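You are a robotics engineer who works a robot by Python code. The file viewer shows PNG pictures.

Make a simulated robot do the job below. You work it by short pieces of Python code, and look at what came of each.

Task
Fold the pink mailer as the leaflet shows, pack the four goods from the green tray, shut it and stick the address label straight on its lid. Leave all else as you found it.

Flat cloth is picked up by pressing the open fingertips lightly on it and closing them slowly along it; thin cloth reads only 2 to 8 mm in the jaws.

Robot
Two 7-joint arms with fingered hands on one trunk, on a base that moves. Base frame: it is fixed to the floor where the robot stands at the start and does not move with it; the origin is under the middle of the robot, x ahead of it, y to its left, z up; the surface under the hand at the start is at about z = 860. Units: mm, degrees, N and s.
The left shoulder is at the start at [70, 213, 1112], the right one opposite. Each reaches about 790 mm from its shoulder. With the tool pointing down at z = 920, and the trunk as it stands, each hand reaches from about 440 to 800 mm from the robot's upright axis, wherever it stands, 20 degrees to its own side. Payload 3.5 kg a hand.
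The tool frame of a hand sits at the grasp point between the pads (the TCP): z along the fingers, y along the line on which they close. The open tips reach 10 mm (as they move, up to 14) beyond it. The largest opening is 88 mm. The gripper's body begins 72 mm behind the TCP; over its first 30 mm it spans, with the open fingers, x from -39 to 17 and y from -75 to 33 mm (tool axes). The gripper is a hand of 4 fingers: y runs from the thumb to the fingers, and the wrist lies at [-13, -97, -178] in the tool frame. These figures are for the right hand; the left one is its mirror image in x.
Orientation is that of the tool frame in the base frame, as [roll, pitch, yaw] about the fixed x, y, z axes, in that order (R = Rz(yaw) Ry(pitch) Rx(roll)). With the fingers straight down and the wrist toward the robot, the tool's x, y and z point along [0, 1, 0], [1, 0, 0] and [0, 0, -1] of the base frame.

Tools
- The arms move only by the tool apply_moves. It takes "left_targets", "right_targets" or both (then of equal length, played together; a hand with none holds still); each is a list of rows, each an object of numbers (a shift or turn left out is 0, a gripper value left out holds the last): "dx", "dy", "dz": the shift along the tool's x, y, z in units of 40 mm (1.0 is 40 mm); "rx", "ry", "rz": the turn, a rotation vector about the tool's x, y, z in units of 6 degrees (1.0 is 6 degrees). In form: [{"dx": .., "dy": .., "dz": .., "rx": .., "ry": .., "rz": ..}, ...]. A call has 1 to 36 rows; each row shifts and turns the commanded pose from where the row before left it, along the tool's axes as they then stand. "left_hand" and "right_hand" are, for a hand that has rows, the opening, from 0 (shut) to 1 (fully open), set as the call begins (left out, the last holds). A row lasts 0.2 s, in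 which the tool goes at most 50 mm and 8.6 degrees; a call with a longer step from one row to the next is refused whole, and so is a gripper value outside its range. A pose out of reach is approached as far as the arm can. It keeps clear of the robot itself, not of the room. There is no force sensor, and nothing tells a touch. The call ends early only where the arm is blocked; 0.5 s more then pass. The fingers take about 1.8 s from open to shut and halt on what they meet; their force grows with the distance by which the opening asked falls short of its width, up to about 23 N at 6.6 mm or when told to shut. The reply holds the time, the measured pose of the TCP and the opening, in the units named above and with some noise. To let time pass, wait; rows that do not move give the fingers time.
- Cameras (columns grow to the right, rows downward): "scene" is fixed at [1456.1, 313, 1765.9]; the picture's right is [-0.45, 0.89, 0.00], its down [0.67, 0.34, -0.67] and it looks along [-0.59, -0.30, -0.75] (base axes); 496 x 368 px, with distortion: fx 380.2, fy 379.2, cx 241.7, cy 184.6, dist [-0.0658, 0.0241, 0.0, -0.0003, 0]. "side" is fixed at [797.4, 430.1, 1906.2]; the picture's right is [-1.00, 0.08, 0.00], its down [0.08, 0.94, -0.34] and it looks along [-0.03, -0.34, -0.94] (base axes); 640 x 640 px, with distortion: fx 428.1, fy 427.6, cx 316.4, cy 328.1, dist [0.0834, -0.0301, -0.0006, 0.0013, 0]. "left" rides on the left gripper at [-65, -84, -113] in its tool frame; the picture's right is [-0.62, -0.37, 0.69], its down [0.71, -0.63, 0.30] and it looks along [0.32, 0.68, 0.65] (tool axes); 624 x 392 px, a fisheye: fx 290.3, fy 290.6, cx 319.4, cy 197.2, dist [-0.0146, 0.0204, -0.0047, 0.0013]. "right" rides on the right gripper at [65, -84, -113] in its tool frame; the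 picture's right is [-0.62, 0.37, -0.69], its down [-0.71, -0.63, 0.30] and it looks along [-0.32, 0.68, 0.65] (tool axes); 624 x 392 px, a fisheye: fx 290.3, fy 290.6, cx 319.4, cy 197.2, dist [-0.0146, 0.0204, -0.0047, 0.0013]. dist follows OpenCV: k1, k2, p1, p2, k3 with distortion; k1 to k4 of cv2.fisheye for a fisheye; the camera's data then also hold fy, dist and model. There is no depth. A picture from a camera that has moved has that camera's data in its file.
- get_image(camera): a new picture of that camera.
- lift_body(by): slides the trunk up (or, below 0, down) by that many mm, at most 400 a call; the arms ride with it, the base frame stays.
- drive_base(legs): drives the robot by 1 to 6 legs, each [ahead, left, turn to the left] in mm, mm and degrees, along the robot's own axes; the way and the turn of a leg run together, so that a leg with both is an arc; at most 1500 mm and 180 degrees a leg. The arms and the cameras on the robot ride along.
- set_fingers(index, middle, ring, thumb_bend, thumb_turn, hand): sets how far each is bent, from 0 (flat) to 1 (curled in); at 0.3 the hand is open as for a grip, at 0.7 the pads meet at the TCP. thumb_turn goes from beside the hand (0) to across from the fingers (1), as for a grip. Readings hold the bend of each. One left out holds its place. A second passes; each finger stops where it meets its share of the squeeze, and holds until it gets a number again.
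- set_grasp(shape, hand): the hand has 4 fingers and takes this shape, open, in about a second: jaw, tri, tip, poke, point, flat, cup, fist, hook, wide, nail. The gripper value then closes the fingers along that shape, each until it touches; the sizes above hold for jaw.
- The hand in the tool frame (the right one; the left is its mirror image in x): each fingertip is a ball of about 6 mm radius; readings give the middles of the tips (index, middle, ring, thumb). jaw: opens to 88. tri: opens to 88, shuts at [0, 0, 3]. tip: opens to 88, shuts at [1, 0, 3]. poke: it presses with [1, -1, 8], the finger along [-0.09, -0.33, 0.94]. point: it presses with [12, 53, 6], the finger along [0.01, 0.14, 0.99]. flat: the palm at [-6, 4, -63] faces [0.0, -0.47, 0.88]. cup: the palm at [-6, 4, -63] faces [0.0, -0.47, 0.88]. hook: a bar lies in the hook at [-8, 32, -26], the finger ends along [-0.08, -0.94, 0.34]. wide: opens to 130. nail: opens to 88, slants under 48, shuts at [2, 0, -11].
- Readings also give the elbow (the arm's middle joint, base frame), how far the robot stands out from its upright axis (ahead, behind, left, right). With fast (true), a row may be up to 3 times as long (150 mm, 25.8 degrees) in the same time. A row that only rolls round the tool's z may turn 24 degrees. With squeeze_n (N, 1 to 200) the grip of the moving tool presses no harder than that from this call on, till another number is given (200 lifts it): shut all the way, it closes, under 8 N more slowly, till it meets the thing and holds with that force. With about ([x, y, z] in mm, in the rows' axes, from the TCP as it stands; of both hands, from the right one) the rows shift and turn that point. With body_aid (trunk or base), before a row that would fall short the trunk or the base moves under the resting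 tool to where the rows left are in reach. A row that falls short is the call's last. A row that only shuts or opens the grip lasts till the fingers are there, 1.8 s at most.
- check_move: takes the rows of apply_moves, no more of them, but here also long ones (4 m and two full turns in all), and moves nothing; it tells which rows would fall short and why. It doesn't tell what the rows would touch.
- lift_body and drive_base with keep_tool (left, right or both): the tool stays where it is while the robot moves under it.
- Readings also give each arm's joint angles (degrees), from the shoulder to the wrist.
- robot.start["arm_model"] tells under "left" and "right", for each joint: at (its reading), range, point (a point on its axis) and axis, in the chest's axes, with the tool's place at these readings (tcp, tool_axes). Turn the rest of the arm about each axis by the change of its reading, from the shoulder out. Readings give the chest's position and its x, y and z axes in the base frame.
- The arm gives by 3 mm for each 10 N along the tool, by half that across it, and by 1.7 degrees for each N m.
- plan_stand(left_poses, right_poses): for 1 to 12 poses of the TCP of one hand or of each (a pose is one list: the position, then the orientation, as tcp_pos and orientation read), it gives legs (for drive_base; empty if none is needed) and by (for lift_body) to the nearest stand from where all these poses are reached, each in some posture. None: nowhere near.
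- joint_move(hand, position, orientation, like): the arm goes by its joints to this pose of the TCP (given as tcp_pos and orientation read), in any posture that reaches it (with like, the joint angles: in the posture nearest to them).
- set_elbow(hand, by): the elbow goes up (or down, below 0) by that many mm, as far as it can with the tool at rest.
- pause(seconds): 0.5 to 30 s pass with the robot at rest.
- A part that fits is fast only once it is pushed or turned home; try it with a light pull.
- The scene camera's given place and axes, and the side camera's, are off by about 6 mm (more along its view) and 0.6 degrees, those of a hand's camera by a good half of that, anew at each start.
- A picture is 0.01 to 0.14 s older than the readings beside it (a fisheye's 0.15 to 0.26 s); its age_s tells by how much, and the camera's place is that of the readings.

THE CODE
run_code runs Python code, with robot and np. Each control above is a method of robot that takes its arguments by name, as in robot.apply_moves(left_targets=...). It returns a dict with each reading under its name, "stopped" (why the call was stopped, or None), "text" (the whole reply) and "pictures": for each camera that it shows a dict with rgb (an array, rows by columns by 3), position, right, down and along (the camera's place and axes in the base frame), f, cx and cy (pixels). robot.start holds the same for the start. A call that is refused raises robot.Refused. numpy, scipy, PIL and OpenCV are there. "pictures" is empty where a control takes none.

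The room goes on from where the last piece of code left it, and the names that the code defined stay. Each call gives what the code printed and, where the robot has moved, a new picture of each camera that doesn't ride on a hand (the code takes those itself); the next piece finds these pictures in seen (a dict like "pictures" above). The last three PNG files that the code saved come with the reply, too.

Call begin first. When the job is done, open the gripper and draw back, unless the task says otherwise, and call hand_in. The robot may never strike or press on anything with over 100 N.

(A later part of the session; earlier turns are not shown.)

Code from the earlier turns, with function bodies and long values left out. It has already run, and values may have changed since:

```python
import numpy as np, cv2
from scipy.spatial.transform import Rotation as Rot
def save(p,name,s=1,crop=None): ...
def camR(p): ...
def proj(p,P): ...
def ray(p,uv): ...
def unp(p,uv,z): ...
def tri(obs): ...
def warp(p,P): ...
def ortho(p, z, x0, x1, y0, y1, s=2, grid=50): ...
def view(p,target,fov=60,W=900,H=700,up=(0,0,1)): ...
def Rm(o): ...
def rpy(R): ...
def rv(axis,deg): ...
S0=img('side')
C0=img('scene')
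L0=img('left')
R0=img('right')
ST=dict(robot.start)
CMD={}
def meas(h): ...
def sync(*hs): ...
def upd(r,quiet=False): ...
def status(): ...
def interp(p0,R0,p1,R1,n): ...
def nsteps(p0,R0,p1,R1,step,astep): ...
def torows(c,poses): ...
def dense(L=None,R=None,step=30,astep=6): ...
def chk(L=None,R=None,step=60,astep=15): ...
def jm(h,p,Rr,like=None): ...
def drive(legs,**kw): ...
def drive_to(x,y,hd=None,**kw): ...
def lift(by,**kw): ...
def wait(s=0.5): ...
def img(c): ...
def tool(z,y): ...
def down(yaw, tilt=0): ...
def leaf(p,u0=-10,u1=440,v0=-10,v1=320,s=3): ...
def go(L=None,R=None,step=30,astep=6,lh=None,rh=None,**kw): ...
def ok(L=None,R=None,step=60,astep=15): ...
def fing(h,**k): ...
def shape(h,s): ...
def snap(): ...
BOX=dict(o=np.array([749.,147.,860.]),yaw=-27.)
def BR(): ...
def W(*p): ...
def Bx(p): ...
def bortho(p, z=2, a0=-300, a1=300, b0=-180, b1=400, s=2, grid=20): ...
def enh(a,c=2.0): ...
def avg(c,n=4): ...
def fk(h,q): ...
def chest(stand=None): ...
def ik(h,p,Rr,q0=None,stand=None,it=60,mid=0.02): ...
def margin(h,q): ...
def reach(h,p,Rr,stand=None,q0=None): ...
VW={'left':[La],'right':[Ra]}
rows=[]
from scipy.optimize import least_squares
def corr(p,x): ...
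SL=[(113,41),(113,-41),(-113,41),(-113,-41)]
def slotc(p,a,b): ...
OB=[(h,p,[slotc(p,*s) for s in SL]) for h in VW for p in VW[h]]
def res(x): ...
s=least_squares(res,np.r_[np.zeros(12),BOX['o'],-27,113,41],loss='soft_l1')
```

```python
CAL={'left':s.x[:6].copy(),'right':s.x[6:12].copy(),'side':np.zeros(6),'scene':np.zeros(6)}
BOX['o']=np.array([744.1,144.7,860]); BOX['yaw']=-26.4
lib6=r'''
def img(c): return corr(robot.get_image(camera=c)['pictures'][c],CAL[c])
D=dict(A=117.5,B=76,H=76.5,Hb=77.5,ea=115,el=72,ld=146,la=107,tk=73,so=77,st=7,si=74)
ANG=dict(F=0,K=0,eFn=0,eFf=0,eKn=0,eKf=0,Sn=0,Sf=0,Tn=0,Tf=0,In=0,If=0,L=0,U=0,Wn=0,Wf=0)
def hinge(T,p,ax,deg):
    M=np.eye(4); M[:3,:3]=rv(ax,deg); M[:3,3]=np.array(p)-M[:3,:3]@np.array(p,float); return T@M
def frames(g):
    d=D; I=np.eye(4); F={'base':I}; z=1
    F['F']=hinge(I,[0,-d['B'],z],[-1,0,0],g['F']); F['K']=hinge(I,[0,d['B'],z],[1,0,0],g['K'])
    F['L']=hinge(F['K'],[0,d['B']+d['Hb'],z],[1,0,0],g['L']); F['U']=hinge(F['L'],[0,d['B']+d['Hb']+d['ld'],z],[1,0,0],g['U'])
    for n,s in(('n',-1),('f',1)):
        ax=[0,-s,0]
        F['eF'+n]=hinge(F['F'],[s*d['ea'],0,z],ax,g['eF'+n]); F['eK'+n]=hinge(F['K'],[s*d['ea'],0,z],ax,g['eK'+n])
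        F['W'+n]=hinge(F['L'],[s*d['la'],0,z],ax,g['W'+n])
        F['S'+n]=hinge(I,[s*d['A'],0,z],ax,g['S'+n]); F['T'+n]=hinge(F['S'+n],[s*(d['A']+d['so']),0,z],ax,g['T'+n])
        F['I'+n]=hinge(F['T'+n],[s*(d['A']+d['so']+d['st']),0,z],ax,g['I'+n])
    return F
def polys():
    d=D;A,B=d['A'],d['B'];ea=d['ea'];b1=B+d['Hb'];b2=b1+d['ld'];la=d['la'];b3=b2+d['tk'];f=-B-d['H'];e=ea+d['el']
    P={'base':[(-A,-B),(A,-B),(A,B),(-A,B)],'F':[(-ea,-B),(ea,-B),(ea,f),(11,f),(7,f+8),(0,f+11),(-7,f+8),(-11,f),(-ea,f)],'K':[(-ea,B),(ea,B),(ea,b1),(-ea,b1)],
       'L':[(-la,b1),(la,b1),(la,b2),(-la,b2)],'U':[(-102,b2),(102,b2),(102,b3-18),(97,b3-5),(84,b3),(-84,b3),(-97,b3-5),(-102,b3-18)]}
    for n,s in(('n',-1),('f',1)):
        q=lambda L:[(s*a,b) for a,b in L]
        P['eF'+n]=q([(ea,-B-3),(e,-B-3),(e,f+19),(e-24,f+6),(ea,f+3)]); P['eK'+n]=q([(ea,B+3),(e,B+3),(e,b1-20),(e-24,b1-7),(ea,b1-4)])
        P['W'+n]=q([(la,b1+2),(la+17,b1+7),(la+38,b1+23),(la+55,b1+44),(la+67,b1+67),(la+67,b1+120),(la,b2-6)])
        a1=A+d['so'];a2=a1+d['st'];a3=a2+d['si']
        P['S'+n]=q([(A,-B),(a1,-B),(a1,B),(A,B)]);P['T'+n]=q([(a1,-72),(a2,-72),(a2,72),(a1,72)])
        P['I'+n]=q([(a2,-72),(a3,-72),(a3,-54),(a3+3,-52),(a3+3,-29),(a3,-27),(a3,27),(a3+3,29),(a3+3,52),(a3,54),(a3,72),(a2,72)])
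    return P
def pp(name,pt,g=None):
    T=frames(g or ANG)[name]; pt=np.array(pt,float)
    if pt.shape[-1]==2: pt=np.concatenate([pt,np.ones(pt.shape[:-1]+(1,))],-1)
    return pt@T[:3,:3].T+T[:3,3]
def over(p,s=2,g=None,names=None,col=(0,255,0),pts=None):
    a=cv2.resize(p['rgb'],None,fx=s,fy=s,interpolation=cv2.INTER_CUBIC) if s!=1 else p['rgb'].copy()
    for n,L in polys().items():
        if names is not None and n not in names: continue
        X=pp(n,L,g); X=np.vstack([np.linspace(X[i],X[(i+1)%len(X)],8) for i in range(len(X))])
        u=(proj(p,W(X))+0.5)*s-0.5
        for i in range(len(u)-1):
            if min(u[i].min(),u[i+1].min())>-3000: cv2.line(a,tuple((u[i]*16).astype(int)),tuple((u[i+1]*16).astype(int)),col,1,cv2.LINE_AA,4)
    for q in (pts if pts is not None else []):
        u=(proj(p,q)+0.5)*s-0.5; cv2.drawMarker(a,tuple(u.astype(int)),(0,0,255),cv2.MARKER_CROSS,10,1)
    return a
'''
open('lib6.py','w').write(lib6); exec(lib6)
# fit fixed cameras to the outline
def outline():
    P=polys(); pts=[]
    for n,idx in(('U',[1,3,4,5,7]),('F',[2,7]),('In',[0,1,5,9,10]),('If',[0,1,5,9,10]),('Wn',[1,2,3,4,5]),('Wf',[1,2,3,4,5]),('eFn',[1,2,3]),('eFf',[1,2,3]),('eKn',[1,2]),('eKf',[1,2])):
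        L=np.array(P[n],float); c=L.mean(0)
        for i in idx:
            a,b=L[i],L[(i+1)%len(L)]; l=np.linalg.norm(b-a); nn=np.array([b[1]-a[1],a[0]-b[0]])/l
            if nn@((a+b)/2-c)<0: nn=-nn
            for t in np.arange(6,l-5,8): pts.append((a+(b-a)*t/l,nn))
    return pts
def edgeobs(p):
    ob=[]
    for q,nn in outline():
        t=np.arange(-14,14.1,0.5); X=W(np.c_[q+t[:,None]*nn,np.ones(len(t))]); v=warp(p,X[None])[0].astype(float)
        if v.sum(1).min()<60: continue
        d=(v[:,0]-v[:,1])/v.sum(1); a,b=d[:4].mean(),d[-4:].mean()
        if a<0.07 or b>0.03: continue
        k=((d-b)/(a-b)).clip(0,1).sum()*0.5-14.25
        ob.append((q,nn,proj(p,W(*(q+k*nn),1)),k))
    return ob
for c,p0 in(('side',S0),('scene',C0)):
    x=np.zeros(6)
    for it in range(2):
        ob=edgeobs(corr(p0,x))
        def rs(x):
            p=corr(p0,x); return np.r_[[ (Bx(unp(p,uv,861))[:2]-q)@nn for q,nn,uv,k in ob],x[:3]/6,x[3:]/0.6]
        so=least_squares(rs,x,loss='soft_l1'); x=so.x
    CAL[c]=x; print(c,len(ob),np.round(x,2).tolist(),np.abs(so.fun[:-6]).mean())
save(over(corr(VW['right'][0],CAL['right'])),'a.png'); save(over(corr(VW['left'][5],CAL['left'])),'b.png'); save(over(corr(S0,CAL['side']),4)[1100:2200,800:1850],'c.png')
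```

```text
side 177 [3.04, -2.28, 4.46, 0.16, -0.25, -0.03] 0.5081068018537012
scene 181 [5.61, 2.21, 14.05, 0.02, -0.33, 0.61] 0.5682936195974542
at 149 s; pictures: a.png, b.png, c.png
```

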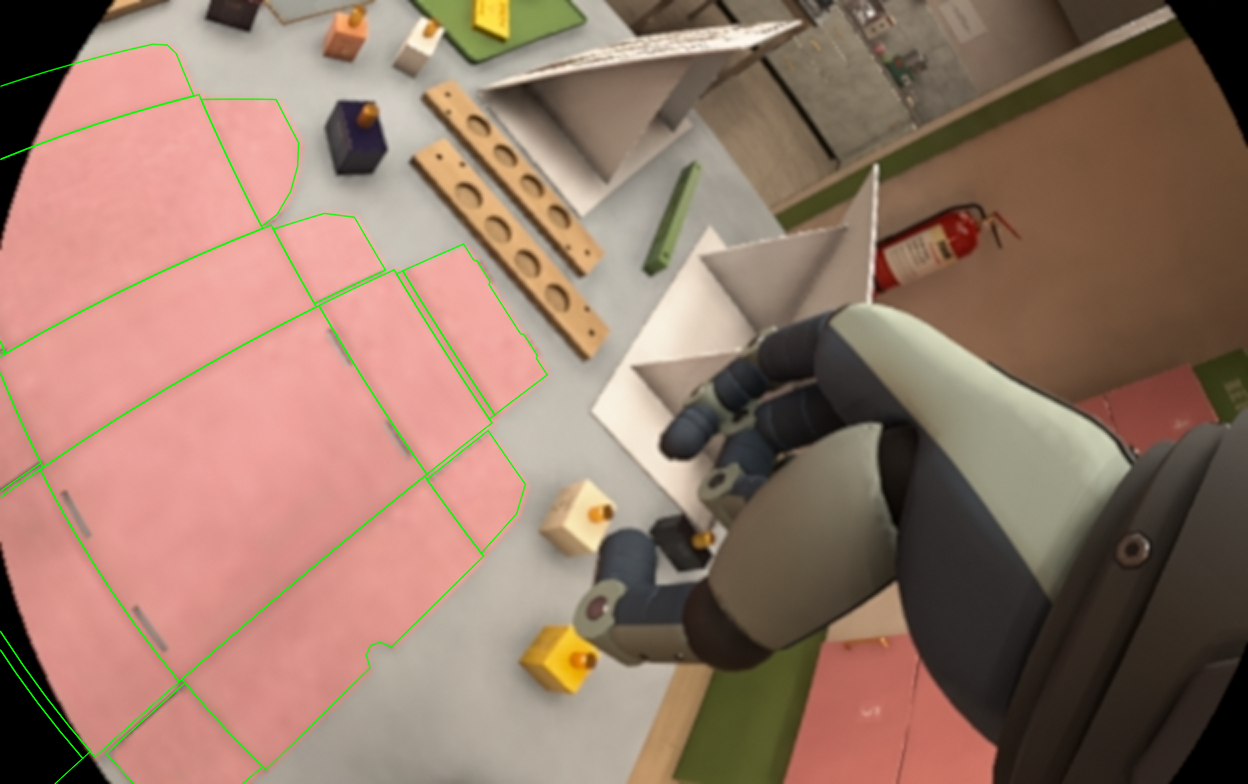

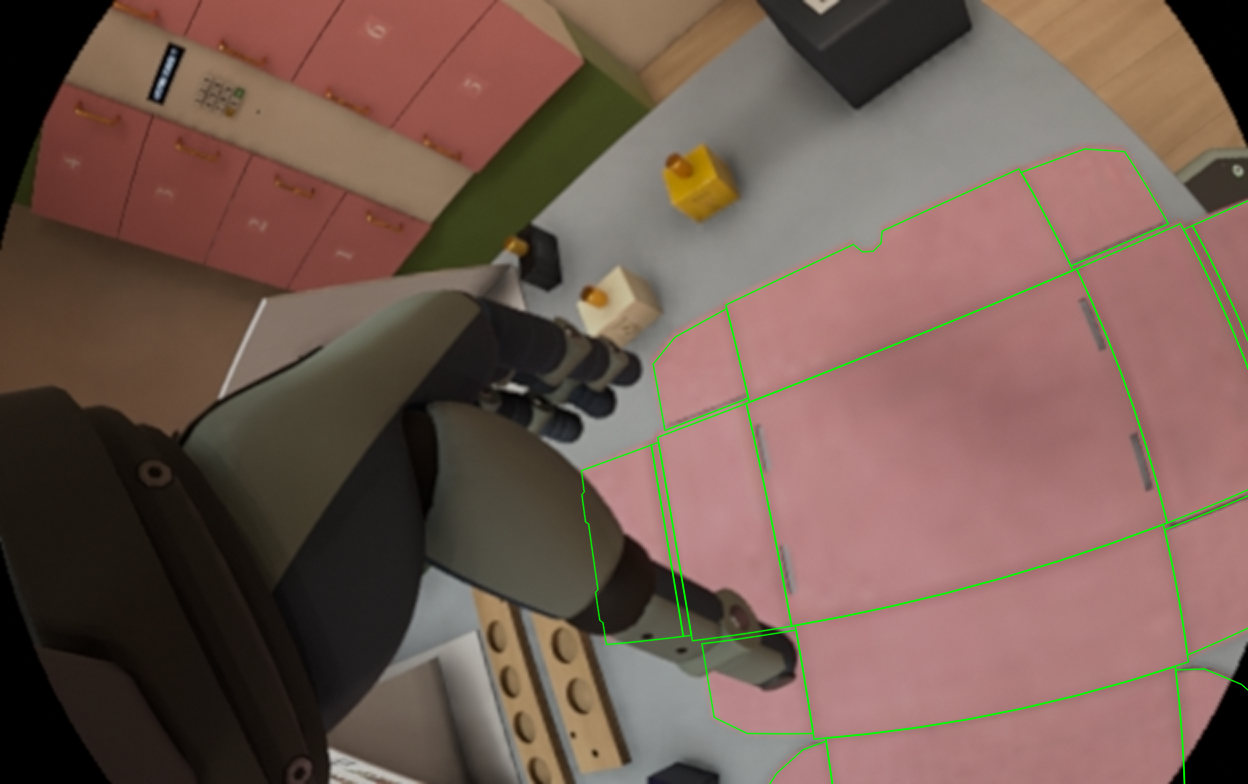

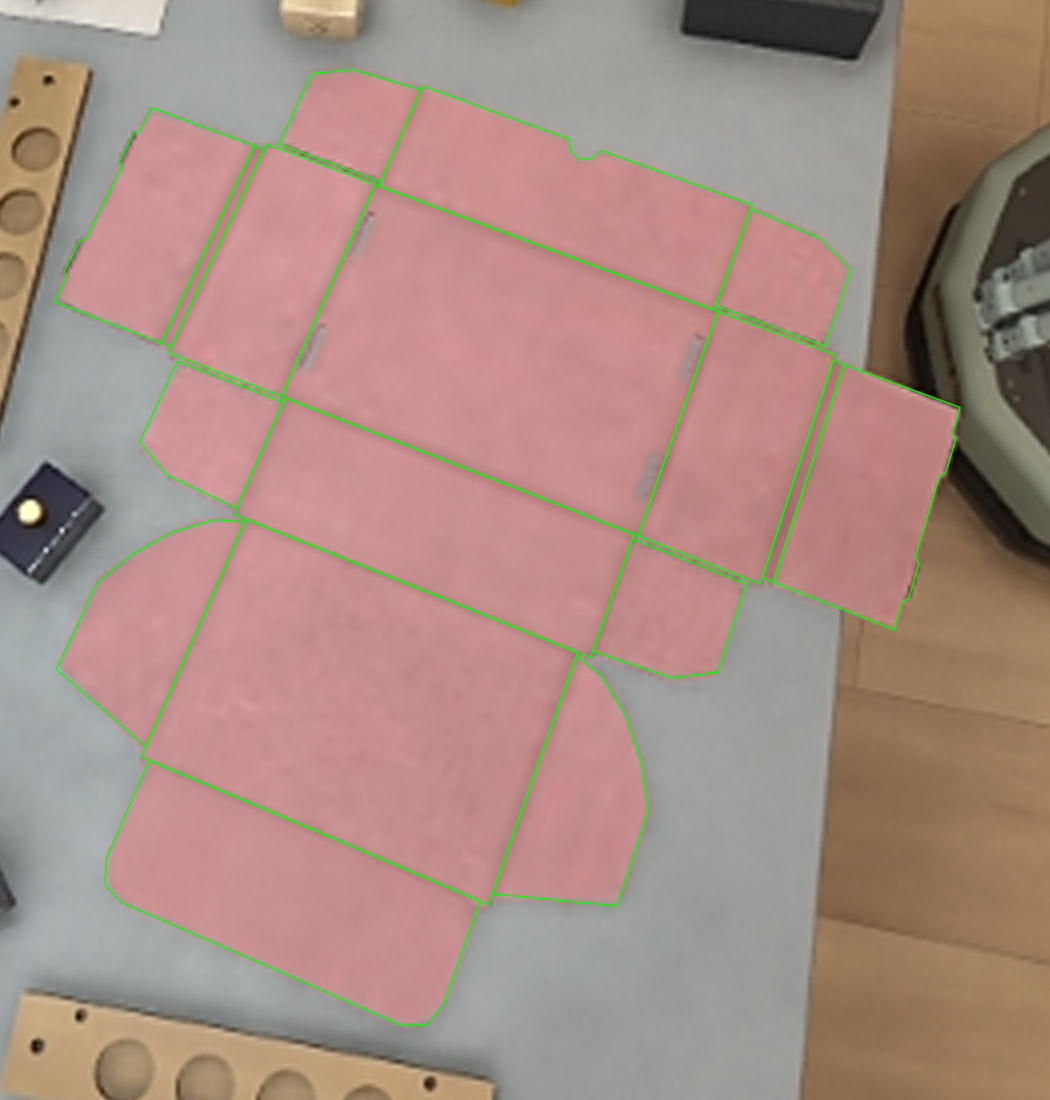

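```python
lib7=r'''
TIPS={'jaw':[[5,49,2],[-9,50,3],[-23,50,0],[0,-50,1]],'shut':[[5,6,3],[-9,6,3],[-23,6,0],[0,-7,3]],
 'poke':[[1.6,1.8,3],[-7,-3,-39],[-21,-5,-46],[5,-2.5,-34]],'point':[[10.5,52.5,-0.5],[-8.5,-6.6,-48],[-21,-8,-53],[14.6,25.6,-22]],
 'flat':[[9,79,-18],[-9,89,-15],[-27,77.5,-13.5],[34.6,47.7,-40]],'nail':[[2,19.3,-11],[-8,-3,-39],[-21,-6,-46],[1,-20.3,-11.2]],
 'wide':[[5.6,69.8,-12.4],[-9.2,71.4,-11.5],[-23.5,70.8,-15.4],[0.6,-70.8,-13.3]],'tip':[[-1,46,3],[-8,-3,-39],[-21,-6,-46],[-0.5,-50,1.3]]}
def tipsof(h,t=None):
    if t is None: return np.array(ST[h+'_fingertips'],float)
    if isinstance(t,str):
        t=np.array(TIPS[t],float)
        if h=='left': t[:,0]*=-1
    return np.array(t,float)
def spheres(h,t=None):
    t=tipsof(h,t).copy(); m=-1 if h=='left' else 1; t[:,0]*=m; S=[]
    for i,b in enumerate(([7,22,-72,],[-10,24,-74],[-28,20,-74],[0,-32,-85])):
        b=np.array(b,float); d=t[i]-b; l=np.linalg.norm(d); L=88 if i<3 else 100
        n=np.array([0,d[2],-d[1]])/max(np.hypot(d[1],d[2]),1)*(1 if i<3 else -1); bul=0.36*np.sqrt(max(L*L-l*l,0))
        for u in np.linspace(0,1,9): S.append(np.r_[b+d*u+n*bul*4*u*(1-u),(6+5*(1-u)) if i<3 else (6+11*(1-u))])
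    for x in(-22,2):
        for y,z in((15,-80),(-5,-88),(-25,-100)): S.append([x,y,z,18])
    S+=[[-13,-50,-118,34],[-13,-68,-140,36],[-13,-97,-178,44],[65,-90,-120,25],[45,-80,-135,15],[55,-105,-145,15]]
    S=np.array(S,float); S[:,0]*=m; return S
def wsph(h,pose=None,t=None):
    p,R=pose or meas(h); S=spheres(h,t); return np.c_[S[:,:3]@R.T+p,S[:,3]]
def wtips(h):
    p,R=meas(h); return np.array(ST[h+'_fingertips'])@R.T+p
def hh(PL,PR,tl=None,tr=None):
    a=wsph('left',PL,tl); b=wsph('right',PR,tr)
    return (np.linalg.norm(a[:,None,:3]-b[None,:,:3],axis=2)-a[:,None,3]-b[None,:,3]).min()
def hpanel(h,pose,t=None,g=None,skip=(),lim=12):
    S=wsph(h,pose,t); X=Bx(S[:,:3]); F=frames(g or ANG); out={}
    for n,L in polys().items():
        if n in skip: continue
        Y=(X-F[n][:3,3])@F[n][:3,:3]; c=np.array(L,np.float32)
        d=np.array([np.hypot(max(0,-cv2.pointPolygonTest(c,(float(y[0]),float(y[1])),True)),y[2]-1) for y in Y])-S[:,3]
        if d.min()<lim: out[n]=(round(float(d.min()),1),int(d.argmin()))
    return out
OBST={}
def hobst(h,pose,t=None,lim=30):
    S=wsph(h,pose,t); out={}
    for n,(x,y,yaw,hx,hy,zt) in OBST.items():
        Y=(S[:,:3]-[x,y,0])@rv([0,0,1],yaw)
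        d=np.linalg.norm(np.c_[np.maximum(np.abs(Y[:,0])-hx,0),np.maximum(np.abs(Y[:,1])-hy,0),np.maximum(Y[:,2]-zt,0)],axis=1)-S[:,3]
        if d.min()<lim: out[n]=(round(float(d.min()),1),int(d.argmin()))
    d=S[:,2]-S[:,3]-860
    if d.min()<10: out['table']=(round(float(d.min()),1),int(d.argmin()))
    return out
def drawsph(a,p,s,S,col=(255,255,0)):
    for q in S:
        u=(proj(p,q[:3])+0.5)*s-0.5
        if u.min()>-3000: cv2.circle(a,tuple(u.astype(int)),int(q[3]/np.linalg.norm(q[:3]-p['position'])*p['f']*s),col,1)
    return a
def bd(yaw,tilt=0,roll=0):
    # orientation in the box's frame; roll>0 leans the wrist to the tool's +x (left) side
    return down(BOX['yaw']+yaw,tilt)@rv([0,1,0],-roll)
def at(pt,R,off):
    # pose that puts the tool point off at the box point pt
    return (W(pt)-R@np.array(off,float),R)
'''
open('lib7.py','w').write(lib7); exec(lib7)
p=img('side'); a=cv2.resize(p['rgb'],None,fx=3,fy=3,interpolation=cv2.INTER_CUBIC)
for h in('left','right'): drawsph(a,p,3,wsph(h))
save(a[300:1600,850:1700],'a.png')
p=img('scene'); a=cv2.resize(p['rgb'],None,fx=3,fy=3,interpolation=cv2.INTER_CUBIC)
for h in('left','right'): drawsph(a,p,3,wsph(h))
save(a,'b.png')
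S0c=corr(S0,CAL['side']); C0c=corr(C0,CAL['scene']); R0c=corr(R0,CAL['right']); L0c=corr(L0,CAL['left'])
for n,ob in dict(yellow=[(S0c,(324,259)),(R0c,(215,157.5)),(L0c,(493.5,16))],cream=[(S0c,(280,268)),(R0c,(250,114)),(L0c,(441,9))],
   disp1=[(R0c,(48.5,217)),(S0c,(417,277))],disp2=[(R0c,(135,173)),(S0c,(372,272))],lab1=[(R0c,(74.5,228)),(S0c,(413.5,267))],lab2=[(R0c,(130.5,198)),(S0c,(384,264))],lab3=[(R0c,(180,283)),(S0c,(389,225))],lab4=[(R0c,(130,322)),(S0c,(417.5,228.5))],
   navy=[(S0c,(207.5,403)),(C0c,(287,289))]).items():
    X,e=tri(ob); print(n,X,np.round(e,1),Bx(X))
```

```text
yellow [ 722.6 -123.6  912.3] [2.5 1.  2.3] [ 100.  -249.9   52.3]
cream [ 839.2 -105.2  913.7] [1.7 1.6 1.8] [ 196.3 -181.6   53.7]
disp1 [491.7 -39.7 926.4] [3.7 3.7] [-144.1 -277.4   66.4]
disp2 [605.4 -67.9 922.1] [0.6 0.6] [ -29.7 -252.1   62.1]
lab1 [501.8 -68.1 931.5] [1.2 1.2] [-122.4 -298.3   71.5]
lab2 [575.1 -86.7 928.1] [3.1 3.1] [ -48.5 -282.4   68.1]
lab3 [ 545.2 -198.1  929. ] [1.4 1.4] [ -25.7 -395.4   69. ]
lab4 [ 471.5 -180.4  927.3] [0. 0.] [ -99.6 -412.4   67.3]
navy [1024.3  229.8  912.4] [0.4 0.4] [213.1 200.8  52.4]
at 152 s; pictures: a.png, b.png
```

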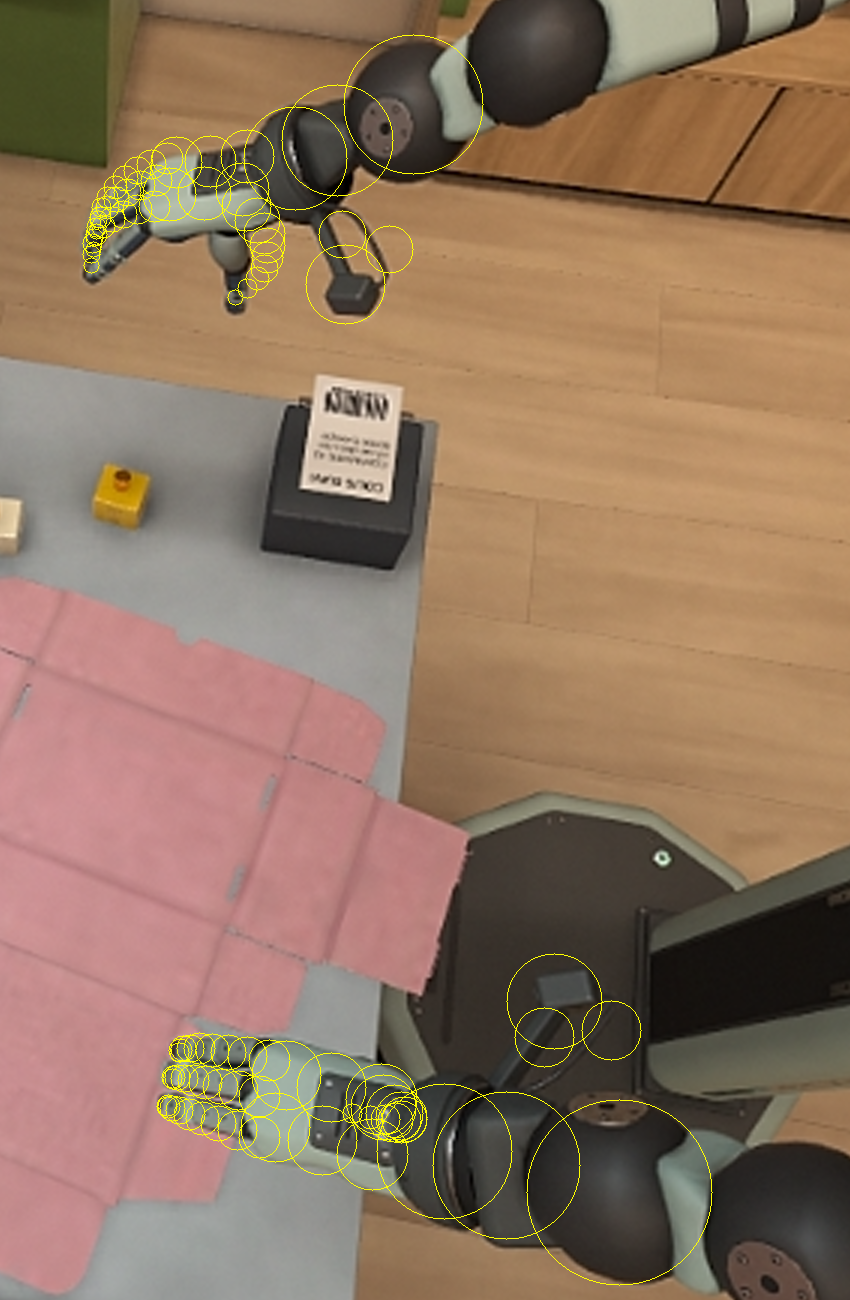

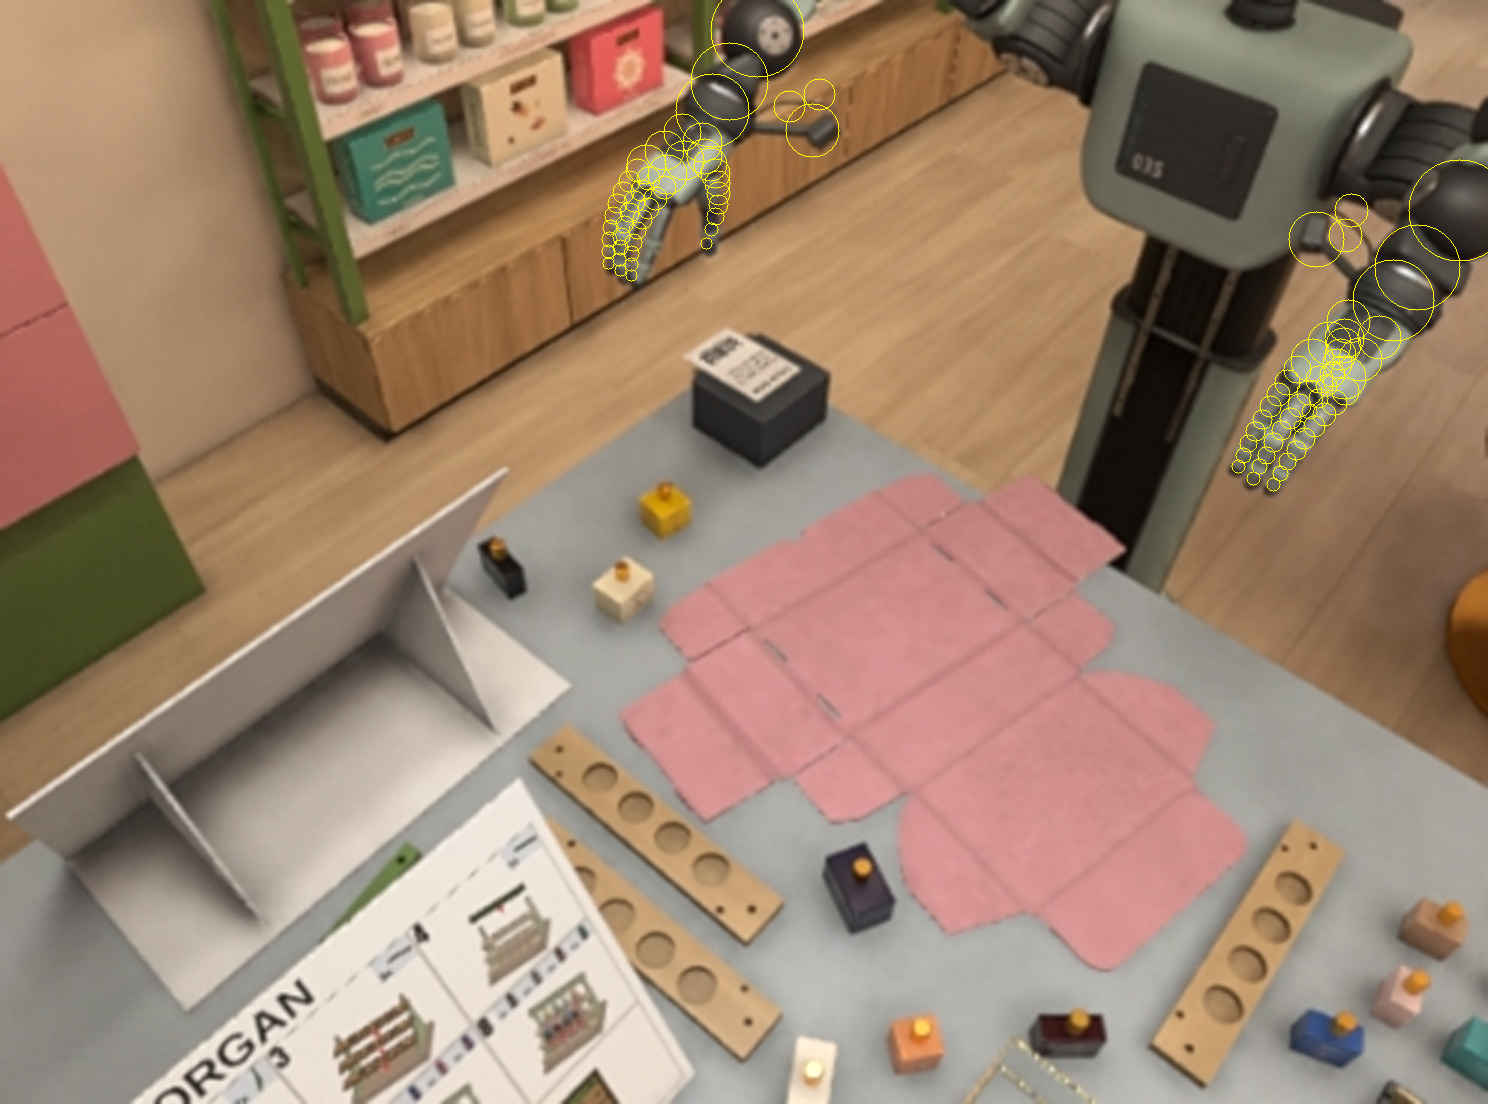

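```python
lib7=lib7.replace("[0,-32,-85])):","[2,-26,-80])):").replace("L=88 if i<3 else 100","L=86 if i<3 else 88").replace("([7,22,-72,],[-10,24,-74],[-28,20,-74]","([9,22,-72,],[-9,24,-74],[-27,20,-74]")
open('lib7.py','w').write(lib7); exec(lib7)
OBST.update(yellow=(723,-122,-14,24,24,922),cream=(840,-104,0,27,27,922),disp=(535,-102,-14.6,60,60,931),navy=(1024,232,-35,26,32,922),black=(878,-235,-14,20,38,925),
  leaflet=(1150,-245,-13,220,100,1135),organ=(1425,50,-14,220,105,1140),board1=(1060,45,-14,28,130,878),board2=(1148,85,-14,28,130,878),board3=(922,538,-14,130,26,878),
  brown=(1075,420,20,20,30,922),orange=(1135,318,0,25,25,922),white=(1200,258,15,35,20,922),glass=(1222,495,-14,78,140,940))
for yw in(60,75,90):
    Rr=bd(yw,0); T=at((-50,-150,0),Rr,(1,0,-4)); m,q=reach('right',*T,q0=ST['right_joint angles']); print(yw,m,q,hobst('right',T,'nail'))
for yw,roll in((0,15),(-20,15),(-40,0),(-60,0)):
    Rl=bd(yw,0,roll); TL=at((0,30,2),Rl,(0,0,8)); m,q=reach('left',*TL,q0=ST['left_joint angles']); print(yw,roll,m,q,hh(TL,at((-50,-50,70),bd(75),(0,-20,-10)),'jaw','nail'),hobst('left',TL,'jaw'))
```

```text
60 51.12986760891624 [ 98.3  30.9  40.7  92.9   8.6   3.1 -77.4] {'table': (1.0, 8)}
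75 52.522901311149546 [ 97.8  29.5  39.4  86.6   6.1 -11.  -89.2] {'disp': (27.4, 42), 'table': (1.0, 8)}
90 49.32639472703781 [ 97.1  26.3  37.7  79.1   4.4 -25.2 -99.5] {'disp': (24.2, 45), 'table': (1.0, 8)}
0 15 43.99540143347028 [ 87.4  21.   60.8  73.9  24.2  11.1 -42.7] 6.83565951626931 {'table': (-2.2, 26)}
-20 15 43.044849343315384 [ 86.2  20.   60.1  64.1  20.   -9.1 -61.6] 26.52686598442957 {'table': (-2.2, 26)}
-40 0 39.795348309814116 [ 88.8  16.8  57.1  64.   21.4 -10.2 -82.2] 12.037833384551611 {'table': (1.0, 17)}
-60 0 35.06263277708765 [ 87.3  12.1  53.8  50.5  19.1 -31.5 -98.2] 8.007444177870397 {'table': (1.0, 17)}
at 152 s; pictures: none, as the robot has not moved
```

```python
def rd(h,n=3):
    P=[];T=[]
    for i in range(n):
        wait(0.5); P.append(meas(h)[0]); T.append(ST[h+'_fingertips'])
    return np.mean(P,0),np.mean(T,0)
def mv(h,d,**kw):
    p,R=CMD[h]; return go(**{h[0].upper():(p+np.array(d,float),R)},**kw)
def mvb(h,d,**kw): return mv(h,BR()@np.array(d,float),**kw)
Rl=bd(-25,0,3)
go(L=[at((10,40,150),Rl,(0,0,8)),at((10,40,15),Rl,(0,0,8))],step=40)
for i in range(10):
    p,t=rd('left',2); print(round(CMD['left'][0][2],1),p-CMD['left'][0],t[:,2],t[:,1])
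    if p[2]-CMD['left'][0][2]>2.5: break
    mv('left',(0,0,-2))
```

```text
883.0 [2.3 0.5 2.1] [ 1.8  3.1 -0.4  0.6] [ 49.2  49.8  49.6 -49.4]
881.0 [2.6 1.7 0.3] [ 1.8  3.1 -0.4  0.6] [ 49.2  49.8  49.6 -49.4]
879.0 [1.4 1.8 1.6] [ 1.8  3.1 -0.4  0.6] [ 49.2  49.8  49.6 -49.4]
877.0 [1.5 0.8 2.2] [ 1.8  3.1 -0.4  0.6] [ 49.2  49.8  49.6 -49.4]
875.0 [2.3 1.2 1.8] [ 1.8  3.1 -0.4  0.6] [ 49.2  49.8  49.6 -49.4]
873.0 [1.3 1.  2. ] [ 1.8  3.1 -0.4  0.6] [ 49.2  49.8  49.6 -49.4]
871.0 [1.8 1.5 2.4] [ 1.8  3.1 -0.4  0.6] [ 49.2  49.8  49.6 -49.4]
869.0 [1.7 0.7 3.6] [ 1.8  3.1 -0.4  0.6] [ 49.2  49.8  49.6 -49.4]
at 170 s; pictures: scene, side
```

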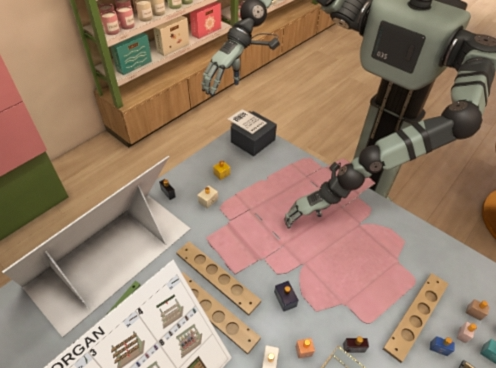

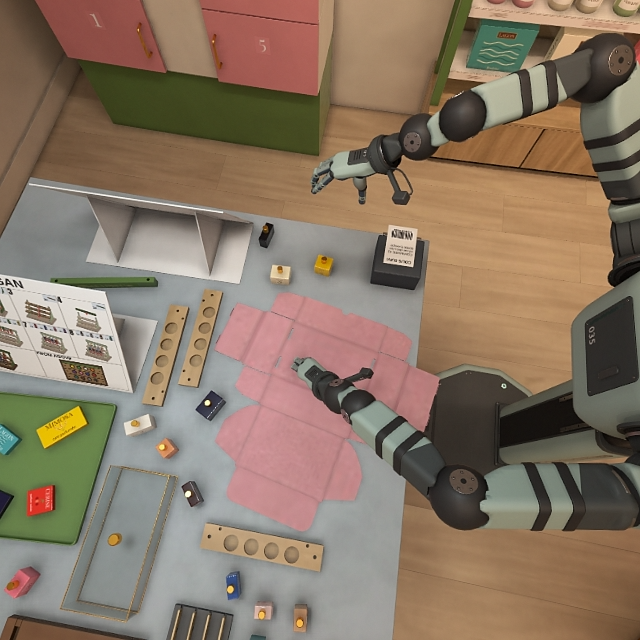

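```python
CMD['left']=(CMD['left'][0]+[1.7,1.2,1.9],CMD['left'][1])
def fsync(h,n=4):
    P=[];Q=[]
    for i in range(n):
        wait(0.5); p,R=meas(h); P.append(p); Q.append(R)
    CMD[h]=(np.mean(P,0),Rot.from_matrix(Q).mean().as_matrix())
for i in range(3):
    mv('left',(0,0,-1.2)); p,t=rd('left',2); print(round(CMD['left'][0][2],1),p-CMD['left'][0],t[:,2],t[:,1])
shape('right','nail'); go(R=(None,None),rh=0.42); wait(1); fsync('right'); print(ST['right_fingertips'],ST['right_finger_gap'])
Rr=bd(90,4)
th=np.array(ST['right_fingertips'][3])
go(R=[at((-45,-170,120),Rr,th),at((-45,-170,22),Rr,th)],step=40); wait(); 
for i in range(14):
    p,t=rd('right',2); print(round(CMD['right'][0][2],1),p-CMD['right'][0],t[[0,3]].ravel(),Bx(wtips('right')[3]))
    if p[2]-CMD['right'][0][2]>1.5: break
    mv('right',(0,0,-1.5))
save(over(img('right'),2,pts=wtips('right')),'a.png'); save(over(img('left'),2,pts=wtips('right')),'b.png')
```

```text
869.7 [-0.3 -0.1  2.8] [ 1.8  2.8 -0.4  0.6] [ 49.2  50.1  49.6 -49.4]
868.5 [ 0.1 -0.2  3.8] [ 1.8  2.4 -0.4  0.6] [ 49.2  49.8  49.6 -49.4]
867.3 [ 1.  -0.9  5. ] [ 1.8  3.1 -0.4  0.6] [ 49.2  49.9  49.6 -49.4]
[[1.5, 23.7, -10.8], [-7.1, -2.4, -39.4], [-21.1, -5.6, -47.1], [0.6, -25.8, -11.8]] 37.4
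872.0 [ 1.3 -3.3 -0.5] [  1.5  23.7 -10.8   0.6 -25.8 -11.8] [ -42.5 -172.1   21.5]
870.5 [ 0.1 -1.3 -0.1] [  1.5  23.7 -10.8   0.6 -25.8 -11.8] [ -44.3 -171.1   20.5]
869.0 [ 0.8 -0.2 -1.3] [  1.5  23.7 -10.8   0.6 -25.8 -11.8] [ -44.3 -169.7   17.8]
867.5 [ 1.2 -0.8 -1.5] [  1.5  23.7 -10.8   0.6 -25.8 -11.8] [ -43.6 -170.1   16.2]
866.0 [ 1.  -0.9  0.3] [  1.5  23.7 -10.8   0.6 -25.8 -11.8] [ -43.7 -170.3   16.5]
864.5 [ 0.9 -0.5 -0.2] [  1.5  23.7 -10.8   0.6 -25.8 -11.8] [ -44.1 -169.8   14.5]
863.0 [ 0.1 -0.6 -1.9] [  1.5  23.7 -10.8   0.6 -25.8 -11.8] [ -44.7 -170.4   11.3]
861.5 [ 0.3 -1.3 -1.8] [  1.5  23.7 -10.8   0.6 -25.8 -11.8] [ -44.2 -171.     9.8]
860.0 [ 0.8 -0.7 -1.7] [  1.5  23.7 -10.8   0.6 -25.8 -11.8] [ -44.  -170.3    8.4]
858.5 [ 0.6 -1.1 -0.7] [  1.5  23.7 -10.8   0.6 -25.8 -11.8] [ -44.  -170.6    7.9]
857.0 [ 0.7 -0.1  0.4] [  1.5  23.7 -10.8   0.6 -25.8 -11.8] [ -44.3 -169.8    7.5]
855.5 [0.8 0.2 1.8] [  1.5  23.7 -10.8   0.6 -25.8 -11.8] [ -44.4 -169.6    7.3]
at 206 s; pictures: scene, side, a.png, b.png
```

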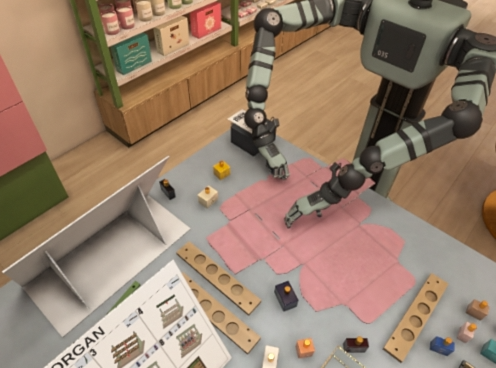

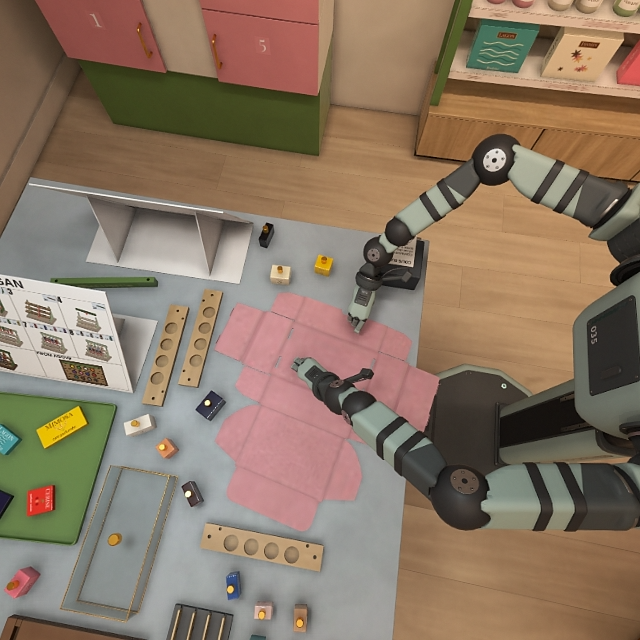

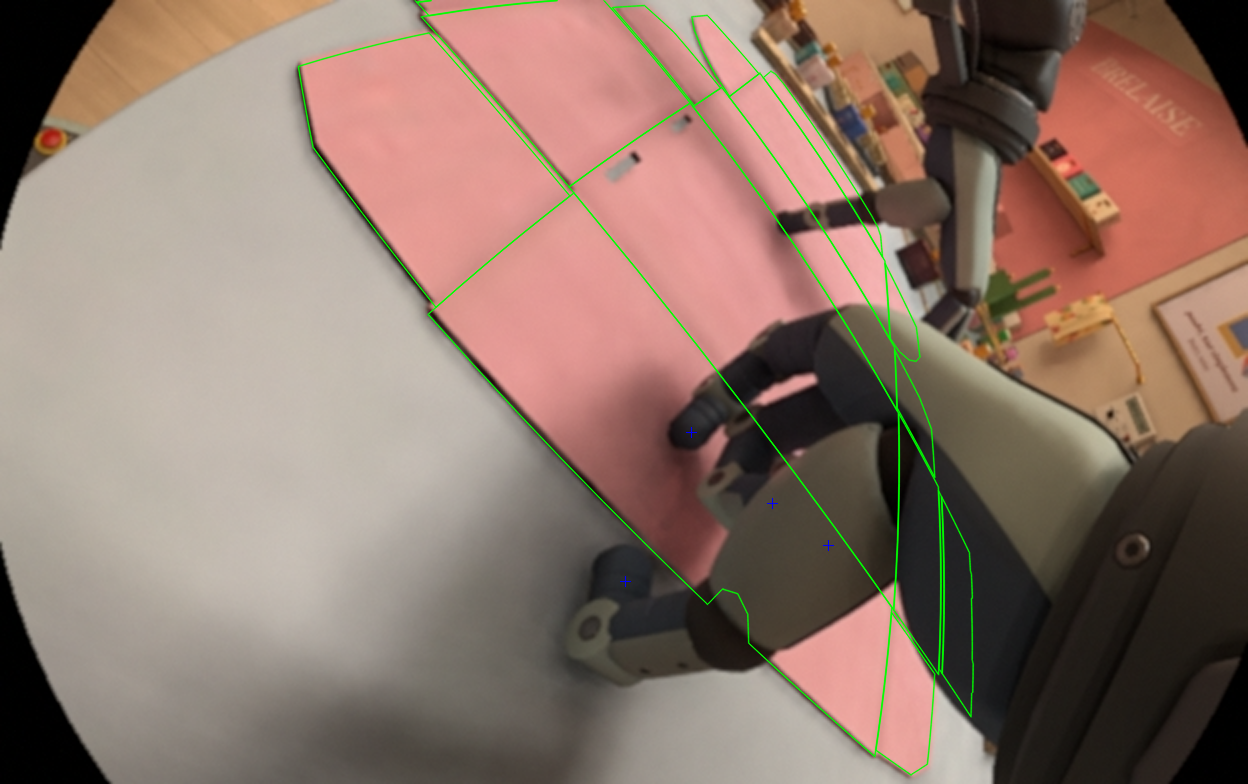

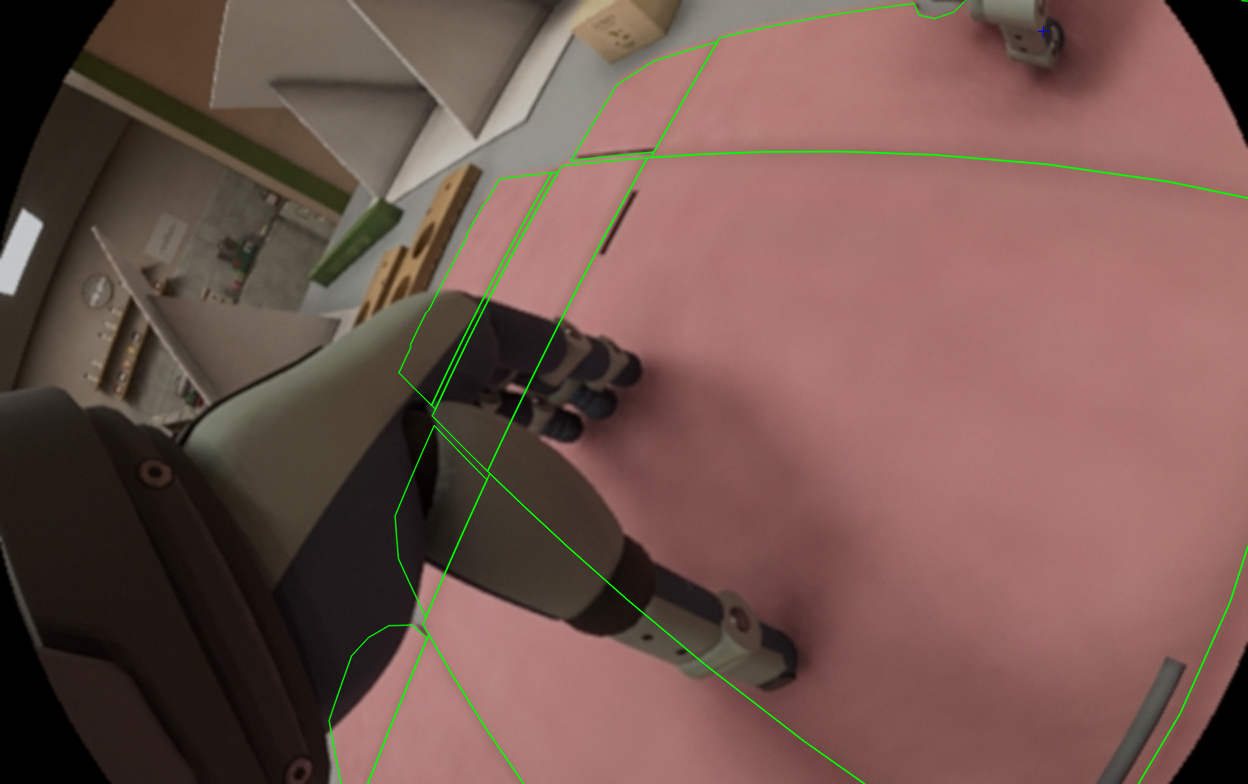

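```python
def closeup(c,target,fov=40,W_=600,H_=450,n=2):
    p=img(c); 
    if n>1: p['rgb']=np.mean([p['rgb']]+[img(c)['rgb'] for i in range(n-1)],0).astype(np.uint8)
    return view(p,target,fov,W_,H_)
Rr=bd(90,7)
go(R=at((-45,-168,7.0),Rr,th),step=3); wait()
ims=[]
for b in(-165,-161,-157,-153):
    go(R=at((-45,b,7.0),Rr,th),step=2); p,t=rd('right',2); print(b,Bx(p)-Bx(CMD['right'][0]),t[3],Bx(wtips('right')[3]))
    ims.append(over(closeup('right',W(-50,-152,5),45),1,names=['F']))
save(np.vstack([np.hstack(ims[:2]),np.hstack(ims[2:])]),'a.png')
```

```text
-165 [ 0.5 -1.4 -0.7] [  0.7 -25.  -11.7] [ -44.7 -165.4    6.5]
-161 [ 1.8 -0.3 -0.1] [  1.4 -25.5 -12.1] [ -44.3 -161.3    7.5]
-157 [ 0.8 -2.   0.1] [  2.  -25.7 -12. ] [ -45.4 -159.1    6.8]
-153 [ 1.1 -2.   0.7] [  2.9 -26.8 -11.5] [ -46.3 -155.9    7.4]
at 215 s; pictures: scene, side, a.png
```

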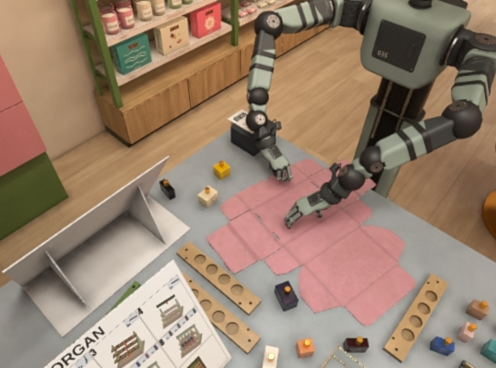

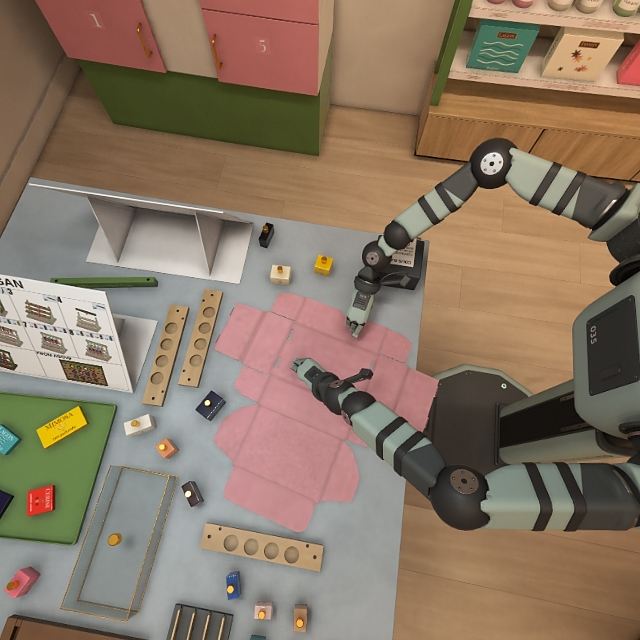

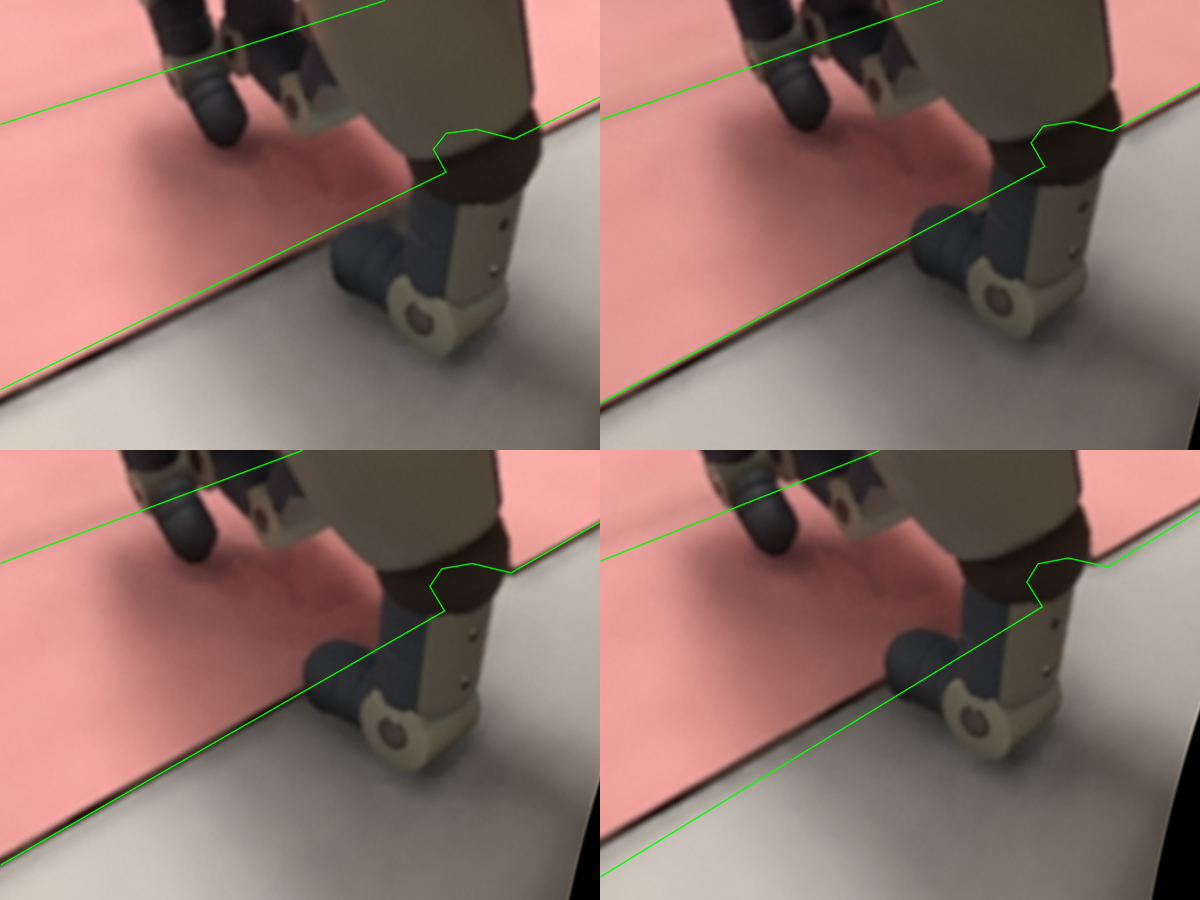

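```python
ims=[]
for b,z in((-153,10),(-152.5,14),(-151.5,20),(-150,27)):
    go(R=at((-45,b,z),Rr,th),step=2); p,t=rd('right',1); print(b,Bx(p)-Bx(CMD['right'][0]),t[3],Bx(wtips('right')[3]))
    ims.append(over(closeup('right',W(-50,-152,10),50),1,names=['F']))
save(np.vstack([np.hstack(ims[:2]),np.hstack(ims[2:])]),'a.png')
```

```text
-153 [-0.1 -2.  -3. ] [  2.7 -25.1 -12.1] [ -47.2 -154.3    7.4]
-152.5 [-0.  -1.  -1.3] [  2.4 -25.7 -12.4] [ -46.9 -153.4   13.3]
-151.5 [ 0.5 -0.3 -1.1] [  1.2 -24.9 -11.4] [ -45.1 -150.8   18.7]
-150 [ 1.3 -0.7 -1.9] [  1.2 -24.9 -11.4] [ -44.3 -149.7   24.9]
at 221 s; pictures: scene, side, a.png
```

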